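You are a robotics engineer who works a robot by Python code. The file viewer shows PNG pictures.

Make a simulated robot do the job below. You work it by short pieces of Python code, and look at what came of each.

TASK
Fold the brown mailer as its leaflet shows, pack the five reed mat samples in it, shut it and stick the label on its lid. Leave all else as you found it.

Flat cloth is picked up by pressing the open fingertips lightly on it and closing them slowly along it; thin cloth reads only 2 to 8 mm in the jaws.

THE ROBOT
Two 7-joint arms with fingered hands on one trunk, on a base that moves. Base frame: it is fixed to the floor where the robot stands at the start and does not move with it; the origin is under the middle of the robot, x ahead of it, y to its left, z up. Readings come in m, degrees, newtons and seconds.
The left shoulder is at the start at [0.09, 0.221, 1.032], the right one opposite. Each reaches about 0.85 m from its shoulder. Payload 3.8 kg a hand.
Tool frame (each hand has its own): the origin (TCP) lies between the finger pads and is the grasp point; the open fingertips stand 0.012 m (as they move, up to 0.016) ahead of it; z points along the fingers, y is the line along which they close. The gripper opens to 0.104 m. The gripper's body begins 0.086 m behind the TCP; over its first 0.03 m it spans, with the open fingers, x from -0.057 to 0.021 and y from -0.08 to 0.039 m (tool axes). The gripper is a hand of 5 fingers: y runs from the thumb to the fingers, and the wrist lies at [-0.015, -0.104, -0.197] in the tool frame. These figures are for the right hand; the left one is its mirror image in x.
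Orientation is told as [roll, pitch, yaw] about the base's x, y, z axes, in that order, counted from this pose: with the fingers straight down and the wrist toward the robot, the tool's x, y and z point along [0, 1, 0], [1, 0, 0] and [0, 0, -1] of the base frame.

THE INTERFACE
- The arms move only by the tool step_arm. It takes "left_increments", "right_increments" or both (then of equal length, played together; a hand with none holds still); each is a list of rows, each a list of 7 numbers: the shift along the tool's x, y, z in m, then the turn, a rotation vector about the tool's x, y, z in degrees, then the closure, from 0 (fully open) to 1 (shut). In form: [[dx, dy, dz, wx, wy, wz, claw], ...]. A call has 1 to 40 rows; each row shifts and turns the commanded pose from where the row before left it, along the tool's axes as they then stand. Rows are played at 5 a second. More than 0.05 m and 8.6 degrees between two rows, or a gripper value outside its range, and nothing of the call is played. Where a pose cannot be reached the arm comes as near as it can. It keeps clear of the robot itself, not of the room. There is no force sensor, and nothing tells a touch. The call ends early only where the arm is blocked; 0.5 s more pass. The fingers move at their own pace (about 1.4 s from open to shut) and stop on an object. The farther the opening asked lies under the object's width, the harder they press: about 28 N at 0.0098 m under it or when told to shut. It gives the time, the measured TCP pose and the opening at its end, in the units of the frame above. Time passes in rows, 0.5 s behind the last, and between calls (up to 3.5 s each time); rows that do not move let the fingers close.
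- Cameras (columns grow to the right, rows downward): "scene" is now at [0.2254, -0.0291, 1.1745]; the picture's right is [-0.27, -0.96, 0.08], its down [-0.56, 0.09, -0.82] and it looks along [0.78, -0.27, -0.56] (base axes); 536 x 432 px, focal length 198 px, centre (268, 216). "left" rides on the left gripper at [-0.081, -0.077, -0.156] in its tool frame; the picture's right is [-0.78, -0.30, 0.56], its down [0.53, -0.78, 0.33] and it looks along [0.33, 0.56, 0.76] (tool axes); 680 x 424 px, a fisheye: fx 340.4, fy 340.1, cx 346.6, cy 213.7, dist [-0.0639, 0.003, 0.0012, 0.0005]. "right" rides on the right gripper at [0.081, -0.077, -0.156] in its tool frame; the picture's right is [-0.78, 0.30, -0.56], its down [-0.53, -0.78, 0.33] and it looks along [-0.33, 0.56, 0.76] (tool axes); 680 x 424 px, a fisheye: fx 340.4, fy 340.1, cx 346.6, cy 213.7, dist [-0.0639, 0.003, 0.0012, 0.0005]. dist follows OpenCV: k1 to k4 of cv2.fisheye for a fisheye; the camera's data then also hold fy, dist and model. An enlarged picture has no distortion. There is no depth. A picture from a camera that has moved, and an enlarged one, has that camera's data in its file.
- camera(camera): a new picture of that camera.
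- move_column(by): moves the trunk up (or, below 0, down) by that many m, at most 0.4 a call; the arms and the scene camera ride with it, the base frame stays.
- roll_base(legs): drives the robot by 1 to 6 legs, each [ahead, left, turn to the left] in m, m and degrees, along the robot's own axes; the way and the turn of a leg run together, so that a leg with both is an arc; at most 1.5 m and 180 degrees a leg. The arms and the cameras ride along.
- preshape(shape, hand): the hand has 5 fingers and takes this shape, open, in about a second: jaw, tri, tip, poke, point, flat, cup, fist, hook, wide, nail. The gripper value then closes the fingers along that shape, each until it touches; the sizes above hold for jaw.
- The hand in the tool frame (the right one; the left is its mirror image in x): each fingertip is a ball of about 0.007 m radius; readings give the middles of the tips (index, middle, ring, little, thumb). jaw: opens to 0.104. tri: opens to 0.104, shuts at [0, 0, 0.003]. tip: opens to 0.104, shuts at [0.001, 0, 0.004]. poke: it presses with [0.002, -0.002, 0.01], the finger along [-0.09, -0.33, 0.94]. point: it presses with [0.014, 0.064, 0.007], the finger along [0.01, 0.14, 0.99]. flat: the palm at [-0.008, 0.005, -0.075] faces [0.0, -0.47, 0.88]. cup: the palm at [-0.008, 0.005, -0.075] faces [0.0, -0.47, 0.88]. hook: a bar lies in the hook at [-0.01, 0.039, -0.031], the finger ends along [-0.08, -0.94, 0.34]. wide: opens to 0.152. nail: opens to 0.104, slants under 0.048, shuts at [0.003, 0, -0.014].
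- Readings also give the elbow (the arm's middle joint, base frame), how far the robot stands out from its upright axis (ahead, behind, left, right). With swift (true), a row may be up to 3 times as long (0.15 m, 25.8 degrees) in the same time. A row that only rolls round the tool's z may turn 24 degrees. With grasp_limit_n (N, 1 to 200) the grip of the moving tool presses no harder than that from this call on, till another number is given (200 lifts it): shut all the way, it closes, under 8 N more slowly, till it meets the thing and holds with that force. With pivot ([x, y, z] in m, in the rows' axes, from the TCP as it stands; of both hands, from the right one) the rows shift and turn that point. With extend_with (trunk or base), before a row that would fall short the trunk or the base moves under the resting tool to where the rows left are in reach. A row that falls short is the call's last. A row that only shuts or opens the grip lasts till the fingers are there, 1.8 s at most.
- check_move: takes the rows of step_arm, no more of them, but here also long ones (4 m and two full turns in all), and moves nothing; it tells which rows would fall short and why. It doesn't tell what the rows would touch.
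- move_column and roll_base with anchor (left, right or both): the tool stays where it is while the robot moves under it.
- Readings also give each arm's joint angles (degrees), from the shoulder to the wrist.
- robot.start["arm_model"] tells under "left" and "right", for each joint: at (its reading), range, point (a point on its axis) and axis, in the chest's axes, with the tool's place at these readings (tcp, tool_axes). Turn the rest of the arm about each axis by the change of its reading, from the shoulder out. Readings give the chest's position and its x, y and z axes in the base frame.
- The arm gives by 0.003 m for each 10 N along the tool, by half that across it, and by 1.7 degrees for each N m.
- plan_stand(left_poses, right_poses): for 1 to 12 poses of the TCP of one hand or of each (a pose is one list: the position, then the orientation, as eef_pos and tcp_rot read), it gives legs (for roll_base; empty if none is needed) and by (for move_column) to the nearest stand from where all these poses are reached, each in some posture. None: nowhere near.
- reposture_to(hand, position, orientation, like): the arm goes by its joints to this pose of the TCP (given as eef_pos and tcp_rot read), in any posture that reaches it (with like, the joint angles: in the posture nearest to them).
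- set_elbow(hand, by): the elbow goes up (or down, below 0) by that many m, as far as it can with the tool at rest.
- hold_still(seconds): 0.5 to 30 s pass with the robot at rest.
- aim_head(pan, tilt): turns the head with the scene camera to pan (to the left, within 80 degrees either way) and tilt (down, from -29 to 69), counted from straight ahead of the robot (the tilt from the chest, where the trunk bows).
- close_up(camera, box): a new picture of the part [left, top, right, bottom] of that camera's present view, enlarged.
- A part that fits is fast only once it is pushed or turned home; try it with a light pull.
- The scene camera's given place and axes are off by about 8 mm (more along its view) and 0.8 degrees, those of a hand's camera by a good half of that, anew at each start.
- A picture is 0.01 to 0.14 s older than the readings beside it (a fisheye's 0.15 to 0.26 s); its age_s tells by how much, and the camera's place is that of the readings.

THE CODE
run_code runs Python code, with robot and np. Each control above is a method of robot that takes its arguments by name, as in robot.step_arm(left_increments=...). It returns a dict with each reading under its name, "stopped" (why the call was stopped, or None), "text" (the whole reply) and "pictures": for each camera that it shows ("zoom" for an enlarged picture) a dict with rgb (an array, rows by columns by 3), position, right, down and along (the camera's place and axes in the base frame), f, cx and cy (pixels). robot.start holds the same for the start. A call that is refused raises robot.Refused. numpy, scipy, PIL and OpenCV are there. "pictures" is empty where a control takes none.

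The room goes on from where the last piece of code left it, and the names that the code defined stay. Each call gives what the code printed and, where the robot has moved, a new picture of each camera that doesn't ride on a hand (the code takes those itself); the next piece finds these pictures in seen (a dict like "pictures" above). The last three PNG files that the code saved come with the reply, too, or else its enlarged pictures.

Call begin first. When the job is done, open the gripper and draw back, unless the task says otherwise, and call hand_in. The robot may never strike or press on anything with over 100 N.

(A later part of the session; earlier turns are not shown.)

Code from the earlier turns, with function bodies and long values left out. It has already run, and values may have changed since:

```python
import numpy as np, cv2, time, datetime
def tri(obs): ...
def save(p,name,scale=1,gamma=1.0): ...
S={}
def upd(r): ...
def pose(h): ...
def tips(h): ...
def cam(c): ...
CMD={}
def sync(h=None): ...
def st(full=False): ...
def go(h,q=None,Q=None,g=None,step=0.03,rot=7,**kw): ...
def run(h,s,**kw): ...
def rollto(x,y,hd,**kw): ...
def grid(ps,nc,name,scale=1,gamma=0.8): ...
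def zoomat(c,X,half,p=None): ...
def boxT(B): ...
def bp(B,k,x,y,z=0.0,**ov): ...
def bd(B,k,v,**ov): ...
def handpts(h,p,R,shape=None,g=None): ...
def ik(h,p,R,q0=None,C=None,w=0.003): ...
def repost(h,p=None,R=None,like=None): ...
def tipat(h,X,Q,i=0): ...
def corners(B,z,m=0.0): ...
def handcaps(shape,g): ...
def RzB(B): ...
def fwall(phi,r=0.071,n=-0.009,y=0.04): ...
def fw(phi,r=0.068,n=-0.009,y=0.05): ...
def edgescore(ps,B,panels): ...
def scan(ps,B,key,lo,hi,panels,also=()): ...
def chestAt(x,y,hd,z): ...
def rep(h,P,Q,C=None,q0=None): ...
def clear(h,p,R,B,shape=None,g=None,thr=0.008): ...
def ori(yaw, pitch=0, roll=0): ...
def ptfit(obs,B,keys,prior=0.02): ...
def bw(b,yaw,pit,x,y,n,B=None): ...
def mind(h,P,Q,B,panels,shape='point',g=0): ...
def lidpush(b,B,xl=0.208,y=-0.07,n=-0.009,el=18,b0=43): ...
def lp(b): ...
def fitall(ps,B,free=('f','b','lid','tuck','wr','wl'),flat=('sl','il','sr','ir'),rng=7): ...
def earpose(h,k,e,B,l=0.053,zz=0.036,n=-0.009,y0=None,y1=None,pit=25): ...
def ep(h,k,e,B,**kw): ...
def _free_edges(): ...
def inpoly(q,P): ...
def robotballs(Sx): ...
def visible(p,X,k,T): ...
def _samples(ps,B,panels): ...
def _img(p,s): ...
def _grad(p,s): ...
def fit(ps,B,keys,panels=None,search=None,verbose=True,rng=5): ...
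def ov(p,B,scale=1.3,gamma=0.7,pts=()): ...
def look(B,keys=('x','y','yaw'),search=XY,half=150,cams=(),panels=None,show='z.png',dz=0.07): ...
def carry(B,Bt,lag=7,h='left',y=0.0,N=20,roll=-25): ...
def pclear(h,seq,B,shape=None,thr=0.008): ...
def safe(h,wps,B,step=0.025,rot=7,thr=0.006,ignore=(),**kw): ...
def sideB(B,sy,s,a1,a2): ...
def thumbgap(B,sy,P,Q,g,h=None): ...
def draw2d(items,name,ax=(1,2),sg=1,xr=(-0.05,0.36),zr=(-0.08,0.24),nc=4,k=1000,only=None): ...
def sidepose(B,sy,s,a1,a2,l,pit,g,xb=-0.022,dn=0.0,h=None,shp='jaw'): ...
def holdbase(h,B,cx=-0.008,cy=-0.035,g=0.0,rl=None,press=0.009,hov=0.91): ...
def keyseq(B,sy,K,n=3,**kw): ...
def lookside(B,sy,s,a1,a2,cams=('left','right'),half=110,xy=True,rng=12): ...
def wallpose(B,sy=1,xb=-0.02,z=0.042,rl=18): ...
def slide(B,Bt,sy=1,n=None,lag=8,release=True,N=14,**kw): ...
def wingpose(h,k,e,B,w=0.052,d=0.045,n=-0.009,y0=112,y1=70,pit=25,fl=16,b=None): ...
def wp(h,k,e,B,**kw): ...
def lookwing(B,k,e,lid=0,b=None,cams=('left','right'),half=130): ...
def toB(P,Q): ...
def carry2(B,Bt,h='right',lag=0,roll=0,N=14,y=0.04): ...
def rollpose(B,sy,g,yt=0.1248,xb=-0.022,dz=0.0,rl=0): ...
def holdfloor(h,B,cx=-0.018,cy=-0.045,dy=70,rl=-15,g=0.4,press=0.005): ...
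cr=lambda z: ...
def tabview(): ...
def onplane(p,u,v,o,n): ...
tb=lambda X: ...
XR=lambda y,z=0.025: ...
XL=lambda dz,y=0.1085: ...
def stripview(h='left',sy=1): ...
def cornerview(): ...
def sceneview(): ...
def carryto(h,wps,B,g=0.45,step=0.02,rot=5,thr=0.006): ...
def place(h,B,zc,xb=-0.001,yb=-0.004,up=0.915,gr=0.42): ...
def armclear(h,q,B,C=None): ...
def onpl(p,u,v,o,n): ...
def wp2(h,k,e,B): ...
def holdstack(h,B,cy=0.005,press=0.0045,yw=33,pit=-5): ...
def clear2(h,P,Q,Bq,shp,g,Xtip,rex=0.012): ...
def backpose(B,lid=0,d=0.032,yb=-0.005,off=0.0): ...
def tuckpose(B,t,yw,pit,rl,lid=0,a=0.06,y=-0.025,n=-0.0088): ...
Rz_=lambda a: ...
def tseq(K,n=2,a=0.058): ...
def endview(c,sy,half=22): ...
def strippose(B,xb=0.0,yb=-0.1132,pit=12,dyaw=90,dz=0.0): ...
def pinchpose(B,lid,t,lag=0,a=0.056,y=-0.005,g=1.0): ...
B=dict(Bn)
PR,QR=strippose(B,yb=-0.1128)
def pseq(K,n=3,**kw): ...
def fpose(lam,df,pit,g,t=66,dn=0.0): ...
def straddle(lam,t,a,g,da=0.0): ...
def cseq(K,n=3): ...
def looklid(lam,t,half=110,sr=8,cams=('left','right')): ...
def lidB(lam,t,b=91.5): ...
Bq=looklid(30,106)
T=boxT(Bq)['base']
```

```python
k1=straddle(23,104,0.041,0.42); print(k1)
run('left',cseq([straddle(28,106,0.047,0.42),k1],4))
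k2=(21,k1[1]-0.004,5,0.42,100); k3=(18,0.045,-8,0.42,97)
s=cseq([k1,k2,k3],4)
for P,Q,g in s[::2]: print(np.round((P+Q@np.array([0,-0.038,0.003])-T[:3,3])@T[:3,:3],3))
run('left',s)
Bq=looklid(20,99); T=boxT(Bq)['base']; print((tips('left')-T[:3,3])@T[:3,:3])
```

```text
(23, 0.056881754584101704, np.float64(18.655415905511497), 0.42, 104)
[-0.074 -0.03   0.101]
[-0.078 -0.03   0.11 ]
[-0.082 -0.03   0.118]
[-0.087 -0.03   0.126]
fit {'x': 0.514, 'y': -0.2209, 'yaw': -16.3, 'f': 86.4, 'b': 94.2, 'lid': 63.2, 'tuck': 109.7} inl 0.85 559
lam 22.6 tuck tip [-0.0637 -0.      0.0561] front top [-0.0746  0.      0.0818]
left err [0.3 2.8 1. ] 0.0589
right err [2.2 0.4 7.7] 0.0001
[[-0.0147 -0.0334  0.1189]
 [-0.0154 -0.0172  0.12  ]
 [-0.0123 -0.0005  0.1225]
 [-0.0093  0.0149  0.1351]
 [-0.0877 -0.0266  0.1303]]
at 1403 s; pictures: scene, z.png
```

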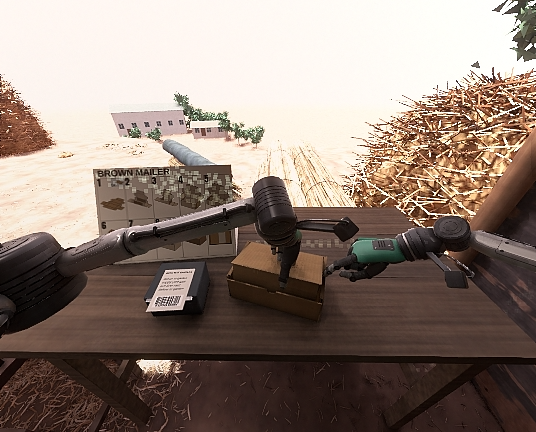

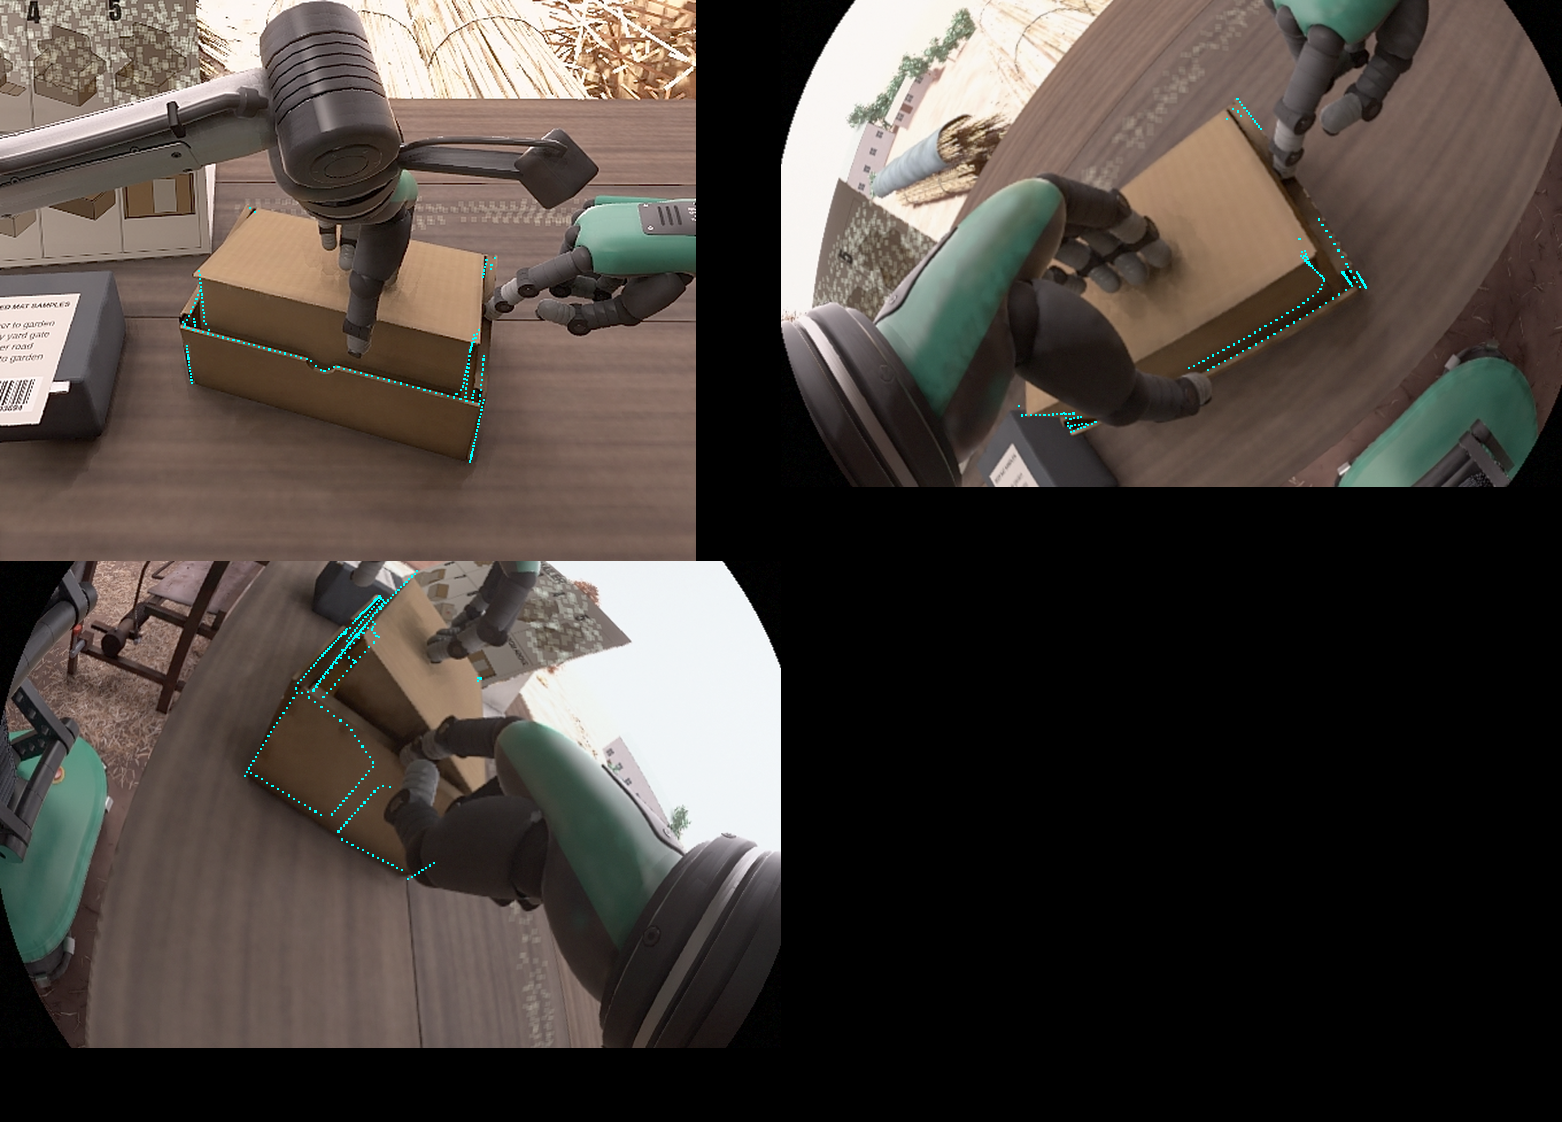

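```python
go('right',PR+[0,0,0.004],QR,step=0.005); go('right',PR+bd(B,'base',[0,-0.03,0.03]),QR,step=0.012); sync('right')
k4=(9,0.045,-8,0.42,92); k5=(2,0.045,-8,0.42,88)
run('left',cseq([k3,k4,k5],4))
Bq=looklid(3,88,half=90,sr=4); T=boxT(B)['base']; print((tips('left')-T[:3,3])@T[:3,:3])
```

```text
fit {'x': 0.5141, 'y': -0.2212, 'yaw': -16.5, 'f': 85.4, 'b': 92.7, 'lid': 89.5, 'tuck': 87.5} inl 0.86 441
lam -2.1 tuck tip [-0.0683 -0.     -0.    ] front top [-0.076   0.      0.0817]
left err [ 1.   2.9 -0.5] 0.0595
right err [ 0.2  0.3 -0.3] 0.0958
[[-0.0212 -0.0329  0.0935]
 [-0.0215 -0.0156  0.0937]
 [-0.019   0.      0.0971]
 [-0.0161  0.0154  0.1098]
 [-0.0942 -0.0265  0.1051]]
at 1408 s; pictures: scene, z.png
```

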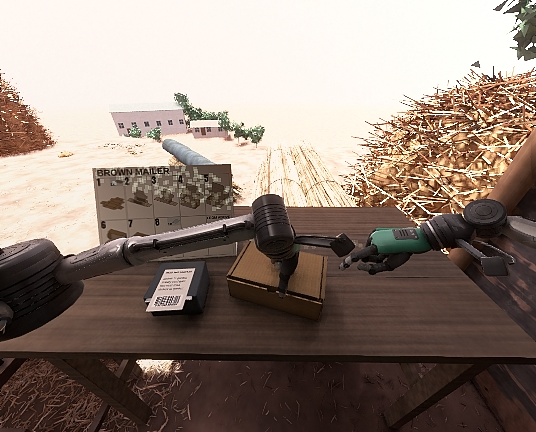

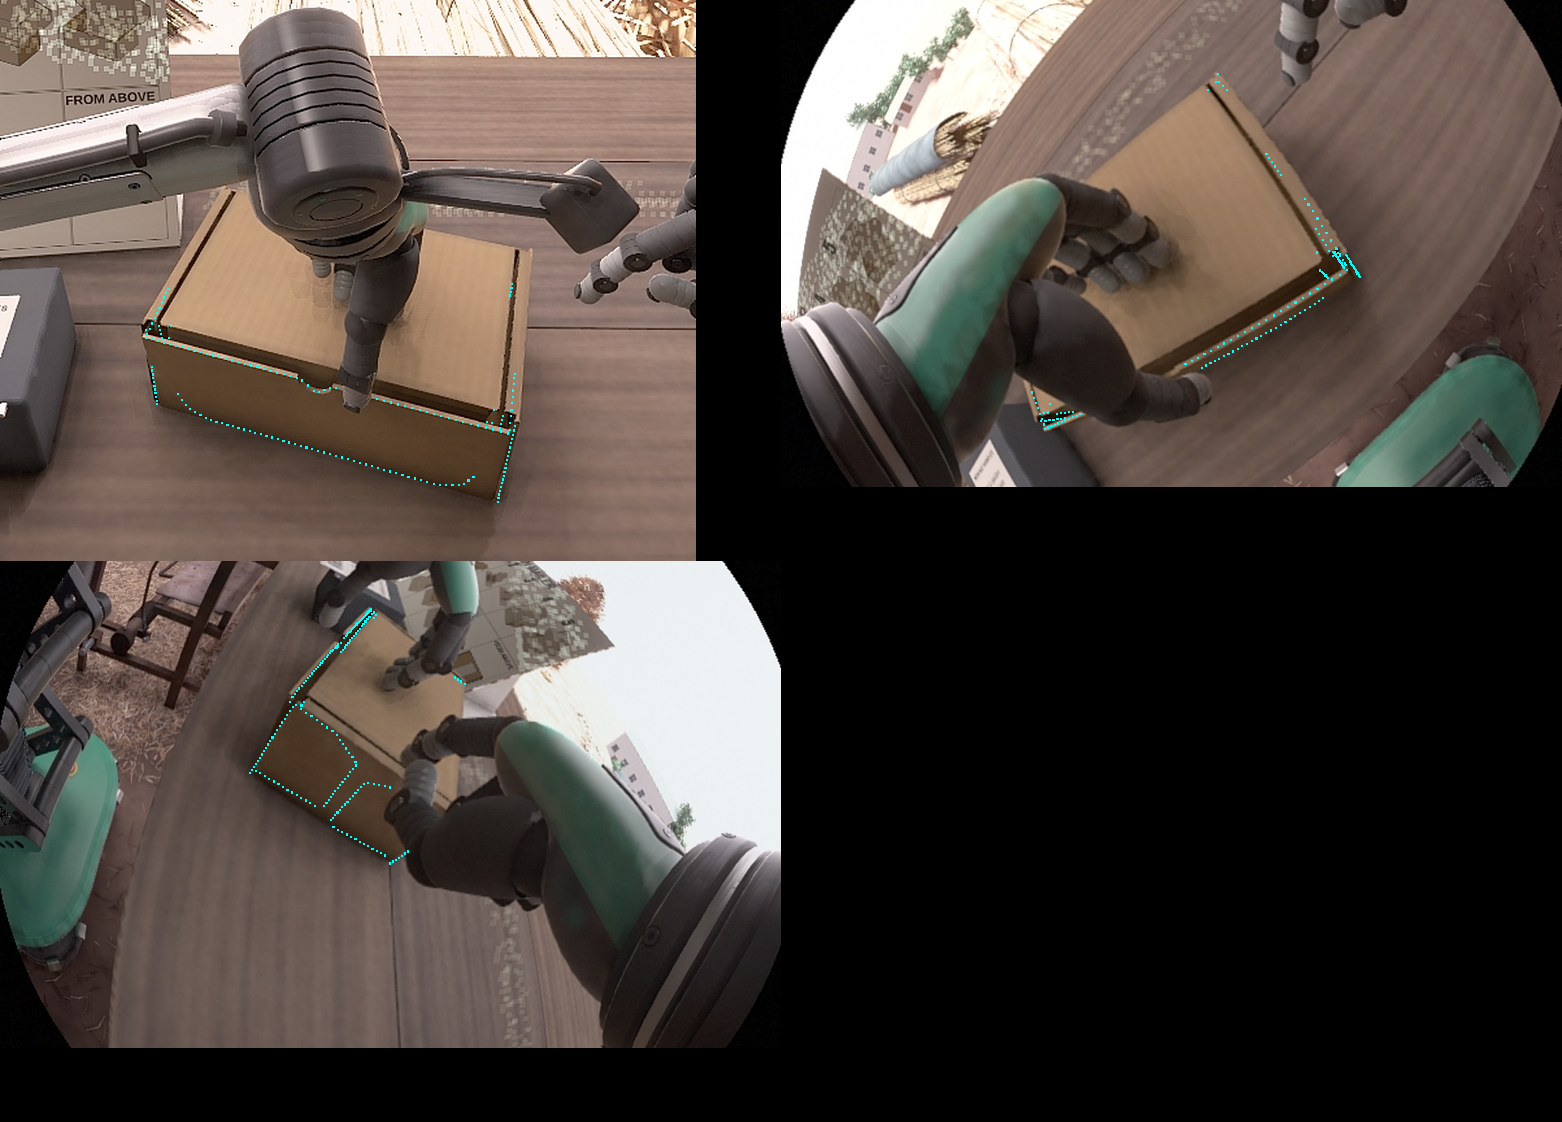

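```python
for lam in(0,-1.5,-3,-4.5):
    run('left',[fpose(lam,0.045,-8,0.42,88)[:3]]); print(lam,np.round((pose('left')[0]-CMD['left'][0])*1000,1),np.round((tips('left')[:2]-T[:3,3])@T[:3,:3],4).tolist())
    if (pose('left')[0]-CMD['left'][0])[2]>0.0028: break
z=zoomat('scene',bp(B,'base',0,0,0.06),70); save(z,'a.png',1.6,0.75)
```

```text
0 [-0.   2.1  0.2] [[-0.0224, -0.0337, 0.0912], [-0.0215, -0.0162, 0.0917]]
-1.5 [1.6 2.3 0.5] [[-0.0211, -0.0331, 0.0891], [-0.0202, -0.0156, 0.0897]]
-3 [0.5 1.9 2. ] [[-0.0221, -0.0339, 0.0886], [-0.0212, -0.0164, 0.0891]]
-4.5 [1.8 0.7 4.5] [[-0.0205, -0.0348, 0.0889], [-0.0196, -0.0173, 0.0894]]
at 1410 s; pictures: scene, a.png
```

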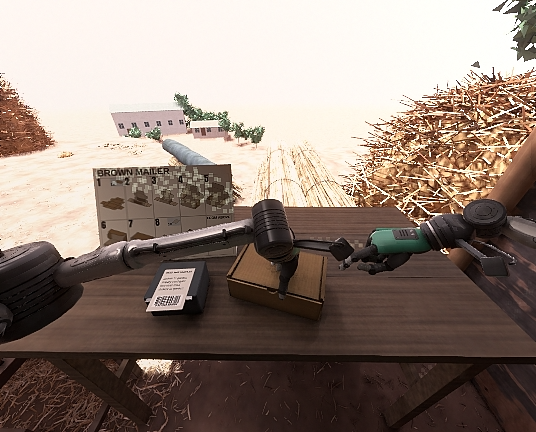

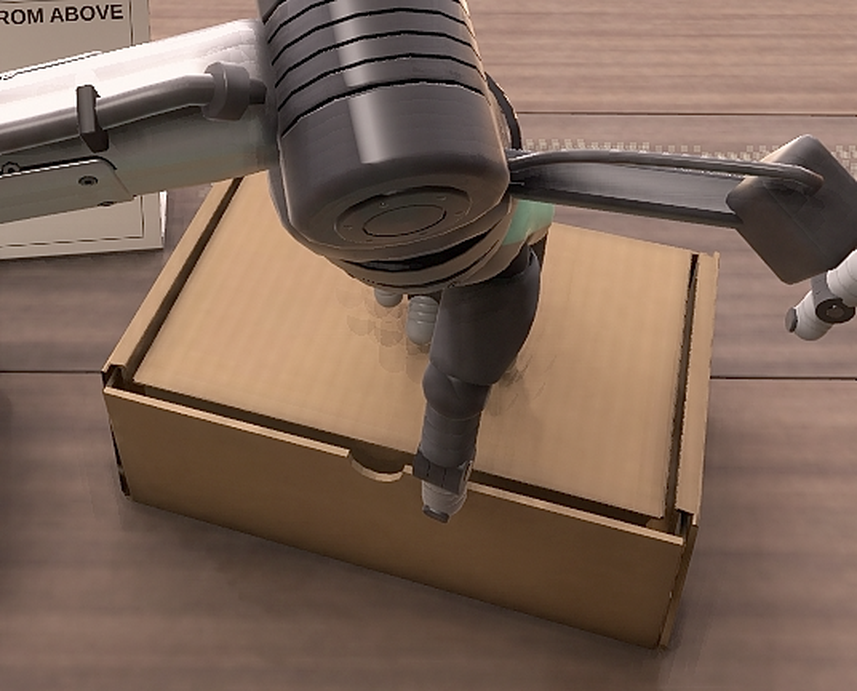

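```python
P,Q=CMD['left']
go('left',P+[0,0,0.02],Q,step=0.003); upd(robot.hold_still(seconds=2)); sync('left')
z1=zoomat('scene',bp(B,'base',0,0,0.06),70)
go('left',P+[-0.03,0.06,0.09],Q,step=0.02); go('left',[0.45,-0.03,0.99],ori(-10,0),0.3); sync('left')
upd(robot.aim_head(pan=5,tilt=42)); upd(robot.hold_still(seconds=2))
z=zoomat('scene',bp(B,'base',0,0,0.06),70); zr=zoomat('right',bp(B,'base',-0.03,-0.05,0.06),170)
grid([z1,z,zr],3,'a.png',0.95,0.75)
```

```text
at 1421 s; pictures: scene, a.png
```

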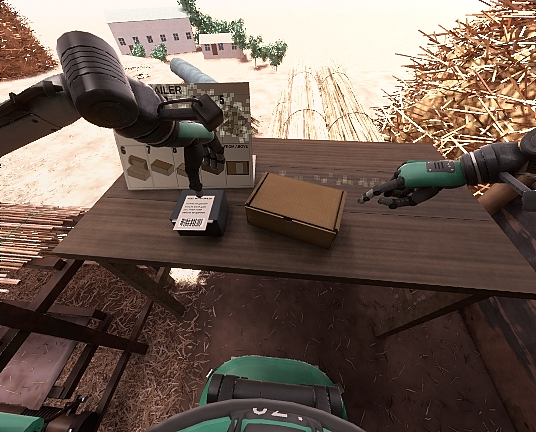

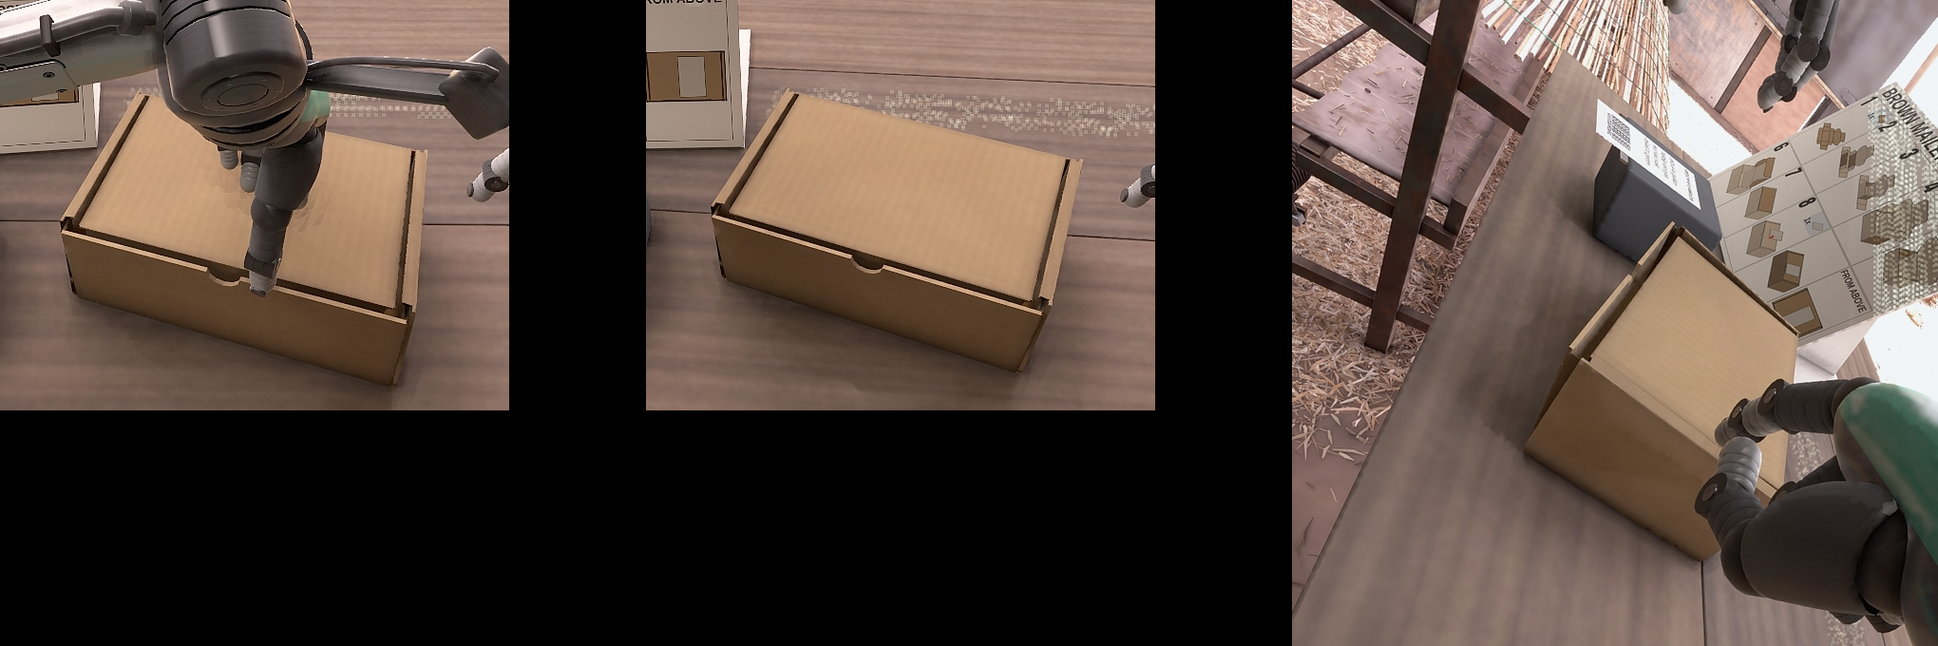

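```python
upd(robot.aim_head(pan=15,tilt=35))
pl=cam('left'); psn=cam('scene')
z1=zoomat('left',[0.63,-0.03,0.85],60,pl); z2=zoomat('scene',[0.47,0.04,0.87],45,psn); z3=zoomat('right',[0.47,0.04,0.87],57)
grid([pl,z1,z2,z3],2,'a.png',1.1,0.75)
```

```text
at 1422 s; pictures: scene, a.png
```

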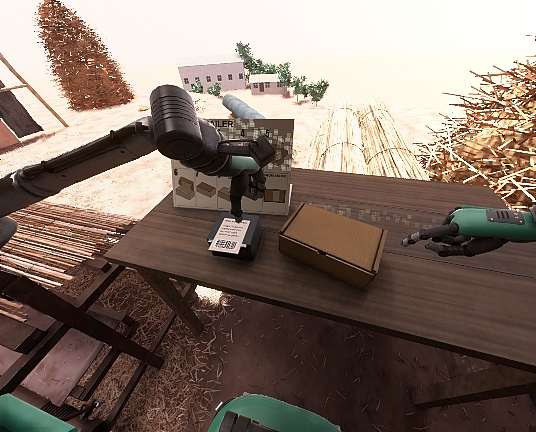

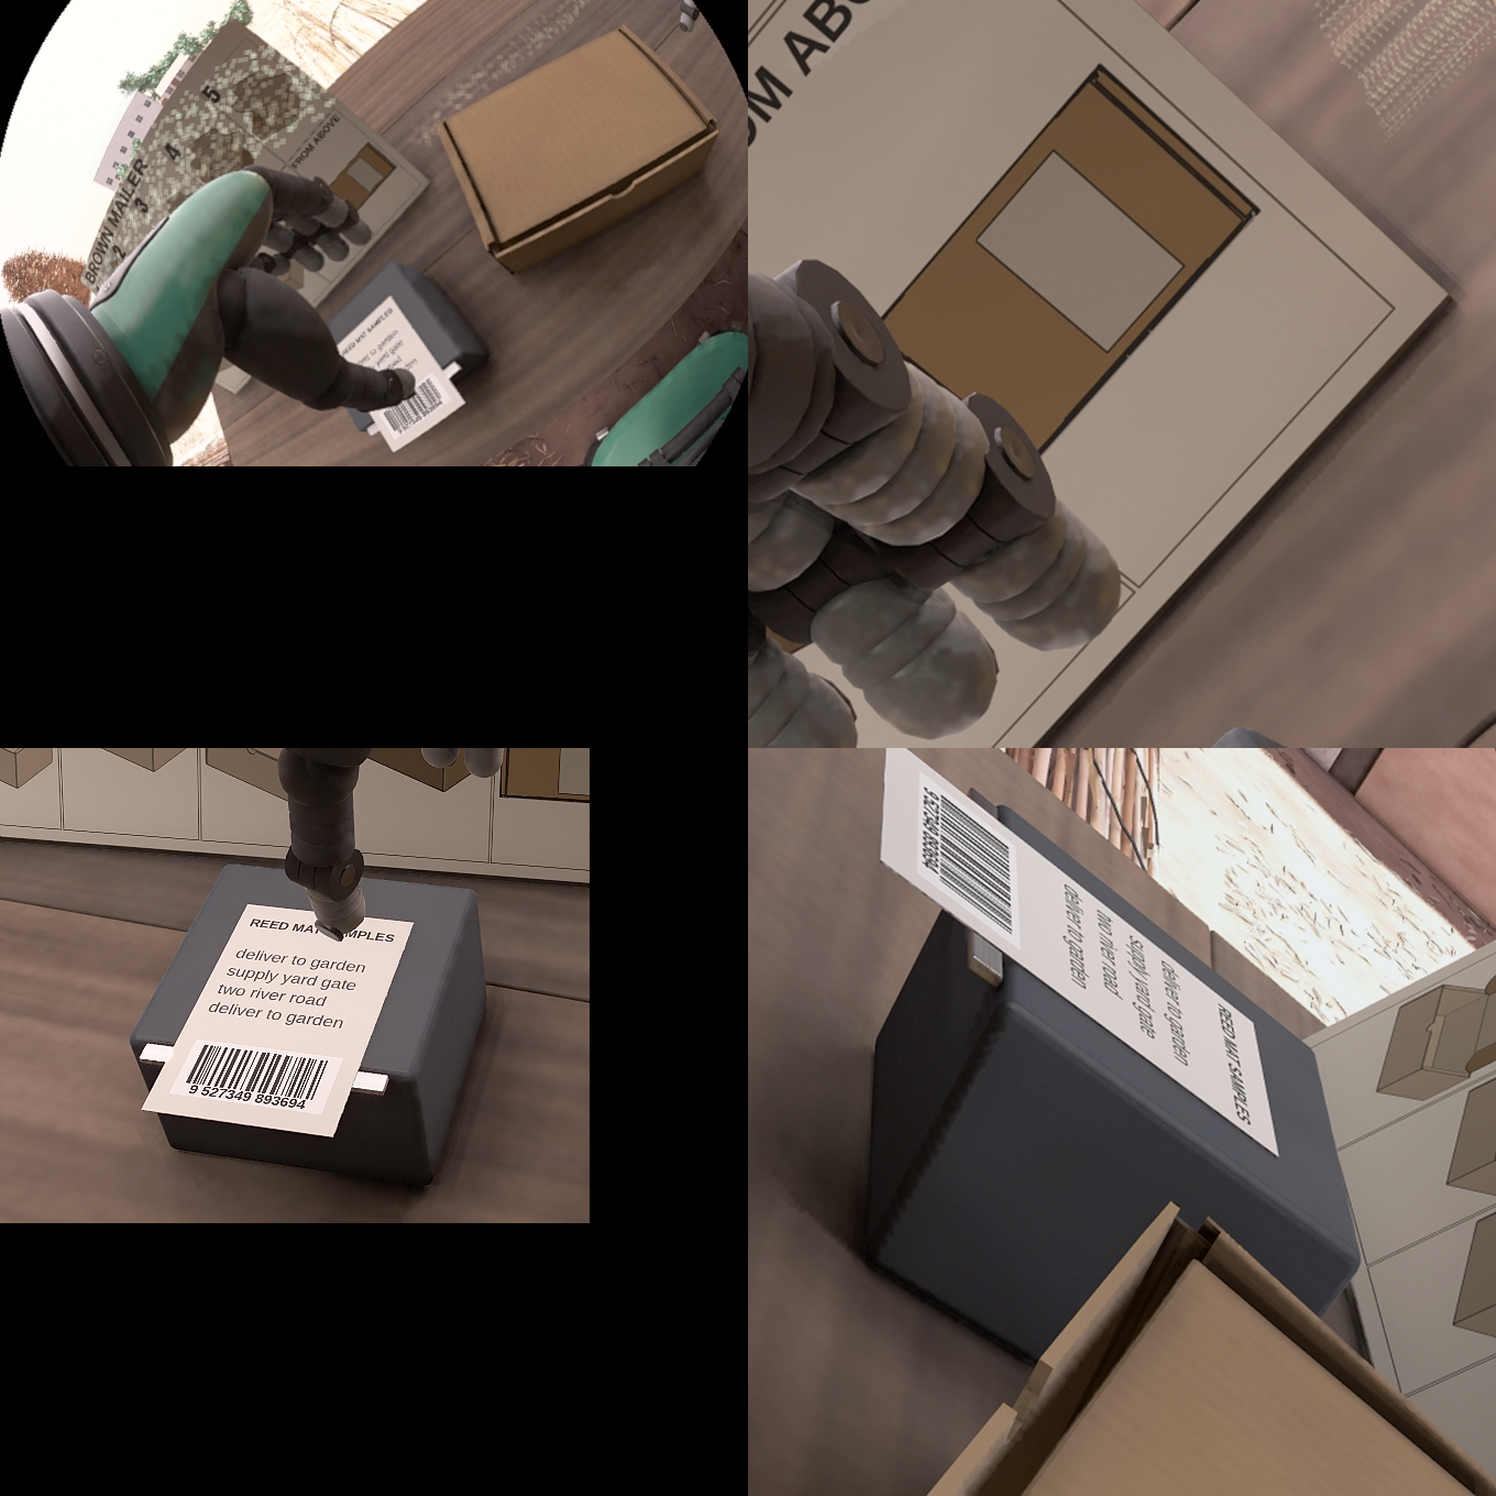

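```python
go('left',[0.44,0.15,0.96],ori(-15,5),0.3); sync('left')
upd(robot.aim_head(pan=18,tilt=35))
pl=cam('left'); psn=cam('scene')
zL1=zoomat('left',[0.63,0.02,0.85],110,pl); zL=zoomat('left',[0.47,0.04,0.87],120,pl); zS=zoomat('scene',[0.47,0.04,0.87],45,psn); zS1=zoomat('scene',[0.63,0.02,0.85],45,psn); zR=zoomat('right',[0.47,0.04,0.87],75)
grid([zL1,zS1],2,'a.png',1.4,0.7); grid([zL,zS,zR],3,'b.png',0.95,0.85)
```

```text
at 1425 s; pictures: scene, a.png, b.png
```

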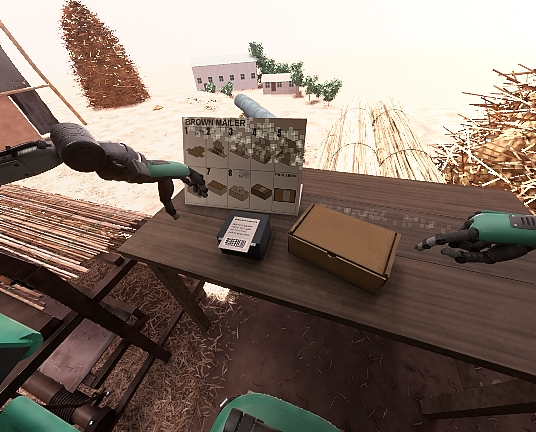

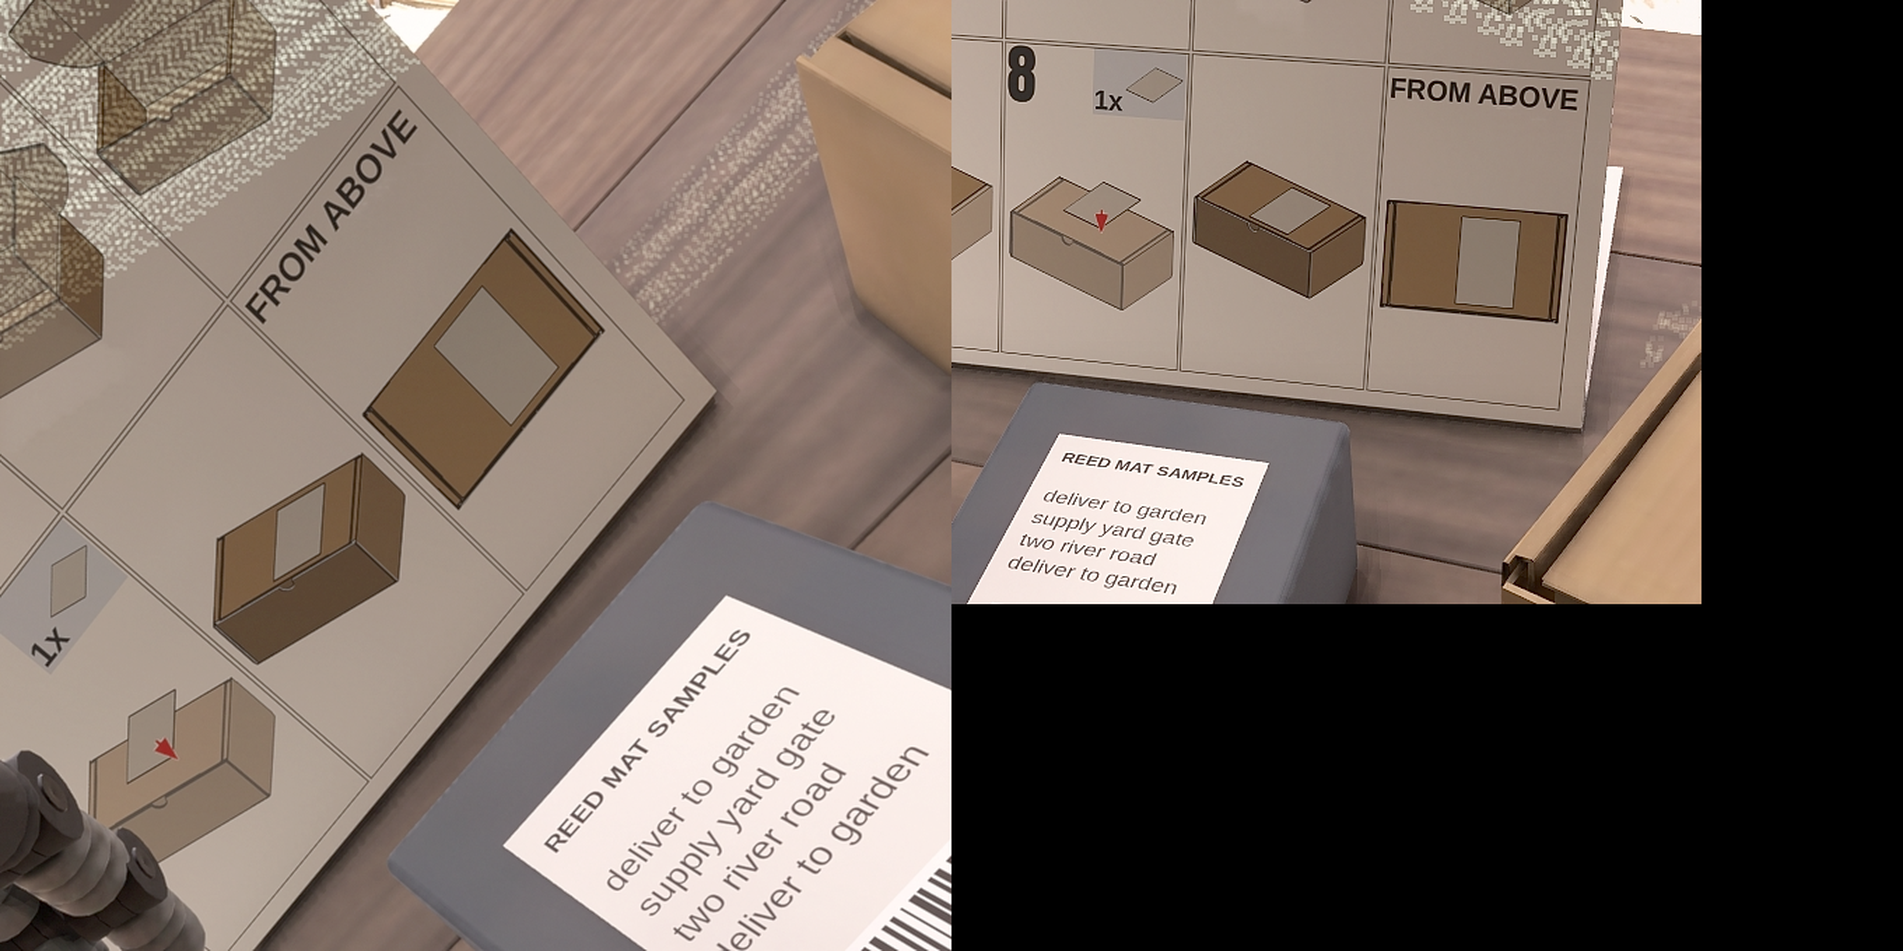

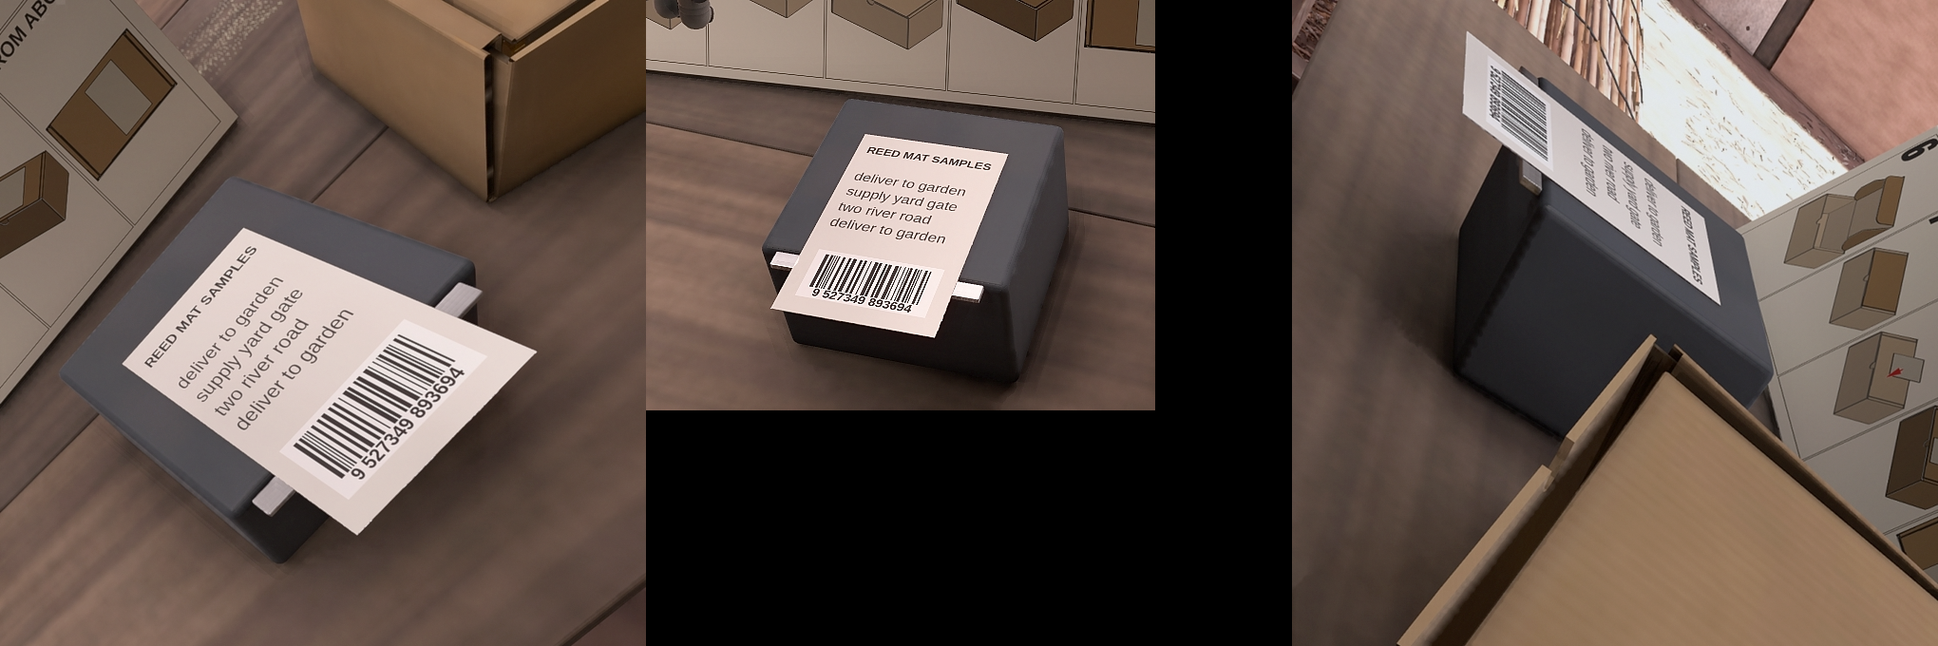

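```python
def ob(p,u,v,off): return (p,(u-off+0.5)/0.95-0.5,(v+0.5)/0.95-0.5)
LB={}
for n,a,b,c in(('bl',(123,363),(865,134),(1705,205)),('br',(244,228),(1008,153),(1720,305)),('fr',(537,351),(936,337),(1463,114)),('fl',(357,534),(771,308),(1467,31)),('barR',(482,292),(982,296),(1521,177))):
    X,e=tri([ob(zL,*a,0),ob(zS,*b,646),ob(zR,*c,1292)]); X2,e2=tri([ob(zL,*a,0),ob(zR,*c,1292)]); LB[n]=X; print(n,X,e,X2,e2)
for n,a,b in(('dispBR',(228,177),(1060,126)),('dispFR',(475,265),(1012,282)),('dispFL',(240,520),(763,248)),('dispBL',(62,375),(847,99))):
    print(n,*tri([ob(zL,*a,0),ob(zS,*b,646)]))
print('len',np.linalg.norm(LB['bl']-LB['fl']),np.linalg.norm(LB['br']-LB['fr']),'wid',np.linalg.norm(LB['bl']-LB['br']),np.linalg.norm(LB['fl']-LB['fr']))
d=(LB['bl']+LB['br']-LB['fl']-LB['fr'])/2; print('heading',np.degrees(np.arctan2(d[1],d[0])),'slope',np.degrees(np.arctan2(d[2],d[0])))
H=cv2.getPerspectiveTransform(np.float32([(363,414),(511,230),(604,331),(459,508)]),np.float32([(0.071,0.1185),(0.071,-0.1185),(-0.071,-0.1185),(-0.071,0.1185)]))
print(cv2.perspectiveTransform(np.float32([[(435,347),(482,287),(559,367),(511,426)]]),H))
```

```text
bl [0.5032 0.0758 0.878 ] [0.0018, 0.0011, 0.0016] [0.503  0.0766 0.8782] [0.0016, 0.0016]
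br [0.5114 0.001  0.8744] [0.0017, 0.001, 0.0008] [0.511  0.001  0.8741] [0.0013, 0.0013]
fr [ 0.3981 -0.0074  0.8746] [0.0015, 0.0007, 0.0009] [ 0.3978 -0.007   0.8745] [0.0011, 0.0011]
fl [0.3925 0.0685 0.8747] [0.0011, 0.0003, 0.0009] [0.3924 0.0686 0.8746] [0.001, 0.001]
barR [ 0.4234 -0.0177  0.8734] [0.0019, 0.002, 0.0002] [ 0.4226 -0.0168  0.8729] [0.0008, 0.0008]
dispBR [ 0.5398 -0.0167  0.8715] [0.001, 0.001]
dispFR [ 0.4347 -0.0269  0.8705] [0.0035, 0.0035]
dispFL [0.4211 0.0897 0.8746] [0.0018, 0.0018]
dispBL [0.5275 0.0984 0.8731] [0.0019, 0.0019]
len 0.11098978019797091 0.11358617927855778 wid 0.07529908533606001 0.07607986882763688
heading 4.007634912159548 slope 0.8063199890891817
[[[ 0.0565  0.0182]
  [ 0.0576 -0.0582]
  [-0.0581 -0.0592]
  [-0.0583  0.0191]]]
at 1425 s; pictures: none, as the robot has not moved
```

```python
B.update(x=0.5142,y=-0.2212,yaw=-16.5,f=85.4,b=92.2,lid=88.6,tuck=87)
LH=4.0; ld=np.array([np.cos(np.radians(LH)),np.sin(np.radians(LH)),0]); ll=np.array([-ld[1],ld[0],0])
LF=(LB['fl']+LB['fr'])/2; LF[2]=0.8755
PG=LF+ld*0.0095-ll*0.004; QG=ori(LH,89); print(PG)
def clearL(h,P,Q,shp,g):
    X,r,L=handpts(h,P,Q,shp,g); o={}
    e=np.maximum(np.maximum(np.array([0.348,-0.775,0.755])-X,X-np.array([0.948,0.405,0.8005])),0); d=np.linalg.norm(e,axis=1)-r; o['table']=(round(d.min()*1000),np.round(L[d.argmin()]*1000))
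    Y=np.c_[(X-LF)@ld,(X-LF)@ll,X[:,2]]
    for k,lo,hi in(('disp',(0.034,-0.06,0.8),(0.145,0.06,0.874)),('bar',(0.026,-0.05,0.867),(0.036,0.05,0.874))):
        e=np.maximum(np.maximum(np.array(lo)-Y,Y-np.array(hi)),0); d=np.linalg.norm(e,axis=1)-r; o[k]=(round(d.min()*1000),np.round(L[d.argmin()]*1000))
    return o
for pit in(89,84,80):
    for g in(0.65,1.0): print(pit,g,clearL('left',PG,ori(LH,pit),'jaw',g))
for bs in[(-0.06,-0.17,0,1.13),(-0.06,-0.17,0,1.06),(-0.07,-0.22,0,1.08),(-0.07,-0.12,0,1.08)]:
    C=chestAt(*bs); print(bs); q=S['left_joint angles']
    for P,Q in[([0.40,0.08,0.93],ori(0,40)),(PG-ld*0.03+[0,0,0.02],ori(LH,75)),(PG-ld*0.03,QG),(PG,QG),(PG+[0,0,0.05],QG),(bp(B,'base',-0.048,-0.02,0.11),ori(B['yaw'],77))]: q=rep('left',P,Q,C,q0=q)
```

```text
[0.405  0.0272 0.8755]
89 0.65 {'table': (29, array([ -0., -33., -51.])), 'disp': (14, array([ -0., -26.,   3.])), 'bar': (15, array([ -0., -26.,   3.]))}
89 1.0 {'table': (34, array([ -0., -28., -51.])), 'disp': (14, array([-0., -7.,  3.])), 'bar': (6, array([-0., -7.,  3.]))}
84 0.65 {'table': (34, array([ -0., -33., -51.])), 'disp': (17, array([ -0., -26.,   3.])), 'bar': (16, array([ -0., -26.,   3.]))}
84 1.0 {'table': (38, array([ -0., -28., -51.])), 'disp': (14, array([-6.,  6.,  4.])), 'bar': (6, array([-6.,  6.,  4.]))}
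80 0.65 {'table': (38, array([ -0., -33., -51.])), 'disp': (18, array([ -0., -26.,   3.])), 'bar': (17, array([ -0., -26.,   3.]))}
80 1.0 {'table': (42, array([ -0., -28., -51.])), 'disp': (13, array([11.,  6.,  4.])), 'bar': (6, array([11.,  6.,  4.]))}
(-0.06, -0.17, 0, 1.13)
left [0.4  0.08 0.93] [  3  97 -24 144 -25 -54 112] ERR 0.02 elb [0.03 0.34 1.14] wr [0.21 0.11 1.  ]
left [0.375 0.025 0.896] [ -3  57 -45 129 -93 -70 114]  0.0 elb [-0.02  0.28  0.95] wr [0.16 0.02 0.85]
left [0.375 0.025 0.876] [   3   50  -50  113 -111  -79  126]  0.0 elb [-0.01  0.26  0.92] wr [0.18 0.03 0.77]
left [0.405 0.027 0.876] [   7   48  -51  110 -109  -77  127]  0.0 elb [0.01 0.25 0.91] wr [0.21 0.03 0.77]
left [0.405 0.027 0.926] [   7   53  -47  120 -104  -74  121]  0.0 elb [0.01 0.27 0.93] wr [0.21 0.03 0.82]
left [ 0.462 -0.227  0.912] [ 26  21 -60 105 -95 -47 107]  0.0 elb [0.09 0.13 0.86] wr [ 0.26 -0.15  0.85]
(-0.06, -0.17, 0, 1.06)
left [0.4  0.08 0.93] [ 21 131 -24 144 -21 -33 144] ERR 0.05 elb [0.03 0.28 1.23] wr [0.25 0.15 1.03]
left [0.375 0.025 0.896] [ -3  64 -38 144 -88 -72 106] ERR 0.002 elb [0.   0.31 0.91] wr [0.16 0.02 0.84]
left [0.375 0.025 0.876] [   0   57  -43  130 -107  -77  118]  0.0 elb [0.   0.29 0.88] wr [0.18 0.03 0.77]
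left [0.405 0.027 0.876] [   5   55  -42  127 -105  -73  119]  0.0 elb [0.01 0.28 0.87] wr [0.21 0.03 0.77]
left [0.405 0.027 0.926] [  4  58 -38 136 -98 -70 113]  0.0 elb [0.01 0.29 0.88] wr [0.21 0.03 0.82]
left [ 0.462 -0.227  0.912] [ 28  20 -55 119 -83 -43  89]  0.0 elb [0.1  0.13 0.78] wr [ 0.26 -0.15  0.85]
(-0.07, -0.22, 0, 1.08)
left [0.4  0.08 0.93] [ 29 122 -41 144 -29 -38 138] ERR 0.024 elb [-0.01  0.26  1.21] wr [0.22 0.12 1.01]
left [0.375 0.025 0.896] [ 12  80 -54 140 -81 -82 119]  0.0 elb [0.02 0.28 1.  ] wr [0.16 0.02 0.85]
left [0.375 0.025 0.876] [   8   68  -52  125 -101  -85  126]  0.0 elb [0.01 0.26 0.94] wr [0.18 0.03 0.77]
left [0.405 0.027 0.876] [  10   64  -48  121 -100  -80  128]  0.0 elb [0.02 0.25 0.92] wr [0.21 0.03 0.77]
left [0.405 0.027 0.926] [  7  69 -42 130 -94 -78 123]  0.0 elb [0.02 0.27 0.95] wr [0.21 0.03 0.82]
left [ 0.462 -0.227  0.912] [ 32  33 -59 119 -82 -48 100]  0.0 elb [0.1  0.14 0.83] wr [ 0.26 -0.15  0.85]
(-0.07, -0.12, 0, 1.08)
left [0.4  0.08 0.93] [ 19  56 -15 144   5 -65  55] ERR 0.053 elb [0.05 0.34 0.9 ] wr [0.25 0.1  1.02]
left [0.375 0.025 0.896] [  6  51 -49 138 -90 -69  98]  0.0 elb [-0.    0.31  0.87] wr [0.16 0.02 0.85]
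left [0.375 0.025 0.876] [  10   47  -54  123 -109  -76  113]  0.0 elb [0.01 0.3  0.85] wr [0.18 0.03 0.77]
left [0.405 0.027 0.876] [  13   45  -53  120 -106  -73  114]  0.0 elb [0.02 0.29 0.85] wr [0.21 0.03 0.77]
left [0.405 0.027 0.926] [  14   48  -49  128 -101  -70  108]  0.0 elb [0.03 0.3  0.86] wr [0.21 0.03 0.82]
left [ 0.462 -0.227  0.912] [ 33  13 -62 107 -86 -48  93]  0.0 elb [0.12 0.14 0.8 ] wr [ 0.26 -0.15  0.85]
at 1425 s; pictures: none, as the robot has not moved
```

```python
rollto(-0.065,-0.18,0,anchor='left'); print(pose('right')[0],clear('right',*pose('right'),B,thr=0.03))
W=[([0.47,0.17,0.94],ori(-5,25),0.6),([0.47,0.17,0.91],ori(0,50)),([0.44,0.17,0.89],ori(LH,72)),([0.39,0.16,0.878],QG)]
q=S['left_joint angles']
for w in W: q=rep('left',w[0],w[1],q0=q); print(clearL('left',np.array(w[0]),w[1],'jaw',0.6))
safe('left',W,B); sync('left'); st()
upd(robot.aim_head(pan=20,tilt=42)); pl=cam('left'); save(pl,'a.png',1.5,0.8)
```

```text
[ 0.4171 -0.4164  0.9106] {}
left [0.47 0.17 0.94] [ 73  95 -72 123  40 -29  54]  0.0 elb [-0.    0.33  1.13] wr [0.29 0.2  1.07]
{'table': (117, array([ -0., -28.,   3.])), 'disp': (86, array([ -0., -28.,   3.])), 'bar': (97, array([ -0., -28.,   3.]))}
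left [0.47 0.17 0.91] [ 63  93 -86 124 -47 -42 129]  0.0 elb [0.   0.33 1.11] wr [0.25 0.19 0.96]
{'table': (78, array([ -0., -28.,   3.])), 'disp': (69, array([ -0., -28.,   3.])), 'bar': (81, array([ -0., -30., -15.]))}
left [0.44 0.17 0.89] [ 49  83 -89 116 -75 -74 143]  0.0 elb [0.03 0.32 1.07] wr [0.22 0.17 0.85]
{'table': (54, array([ -0., -28.,   3.])), 'disp': (67, array([ -0., -30., -15.])), 'bar': (77, array([ -0., -30., -15.]))}
left [0.39  0.16  0.878] [ 30  74 -79 107 -93 -94 146]  0.0 elb [0.03 0.31 1.02] wr [0.19 0.16 0.78]
{'table': (32, array([ -0., -33., -51.])), 'disp': (67, array([ -0., -28.,   3.])), 'bar': (74, array([-6., 27.,  4.]))}
clear {}
left: p=[0.3903 0.1583 0.8783] rpy=[ -9.1 -88.8  13. ] w=0.0418 jaw elb=[0.056 0.308 1.043] q=[53.6, 73.9, -105.9, 107.1, -87.6, -100.0, 145.7] err=[0. 0. 0.]mm 0.0deg
right: p=[ 0.4173 -0.4164  0.9102] rpy=[ -0.1 -12.4  73.7] w=0.0958 point elb=[ 0.085 -0.68   1.113] q=[91.5, 77.3, -87.8, 104.1, 129.1, -54.5, -62.1] err=[ 0.2 -0.  -0.4]mm 0.1deg
base [-0.0663 -0.1844  0.4   ] chest [-0.0467 -0.1836  1.1308] t 1430.2
at 1431 s; pictures: scene, a.png
```

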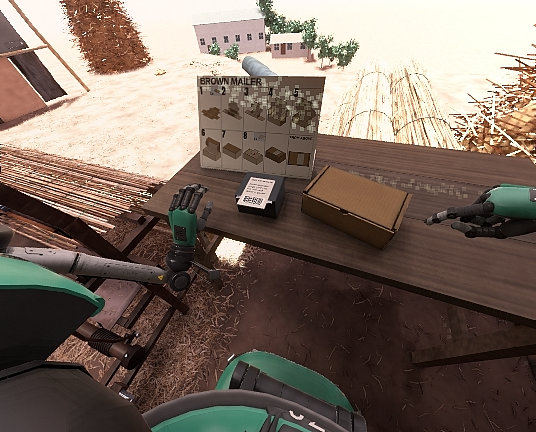

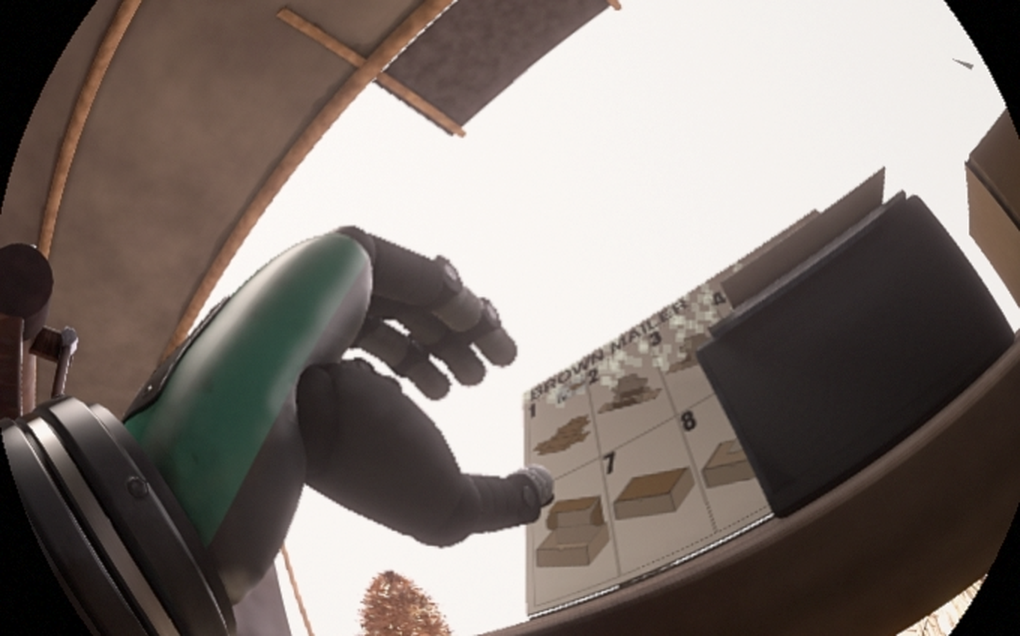

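```python
for n,uv in(('fr',(884.5,167)),('fl',(721,278))):
    X,e=tri([(pl,(uv[0]+.5)/1.5-.5,(uv[1]+.5)/1.5-.5),ob(zL,*{'fr':(537,351),'fl':(357,534)}[n],0),ob(zS,*{'fr':(936,337),'fl':(771,308)}[n],646)]); print(n,X,e)
safe('left',[(PG-ld*0.022+ll*0.06,QG),(PG-ld*0.022,QG)],B,step=0.02); sync('left')
go('left',PG,QG,step=0.008); sync('left'); go('left',PG,QG); print(pose('left')[0],PG); print(tips('left'))
pl=cam('left'); z1=zoomat('left',PG,70,pl); z2=zoomat('scene',PG+[0.02,0,0],45); grid([z1,z2],2,'a.png',1.2,0.7)
```

```text
fr [ 0.3977 -0.007   0.8746] [0.0008, 0.0011, 0.0012]
fl [0.3915 0.0676 0.8758] [0.0012, 0.0012, 0.0005]
clear {}
[0.406  0.0257 0.8755] [0.405  0.0272 0.8755]
[[0.4113 0.0202 0.9018]
 [0.4093 0.0368 0.9039]
 [0.4044 0.0526 0.9043]
 [0.3918 0.0675 0.9072]
 [0.408  0.0259 0.8468]]
at 1435 s; pictures: scene, a.png
```

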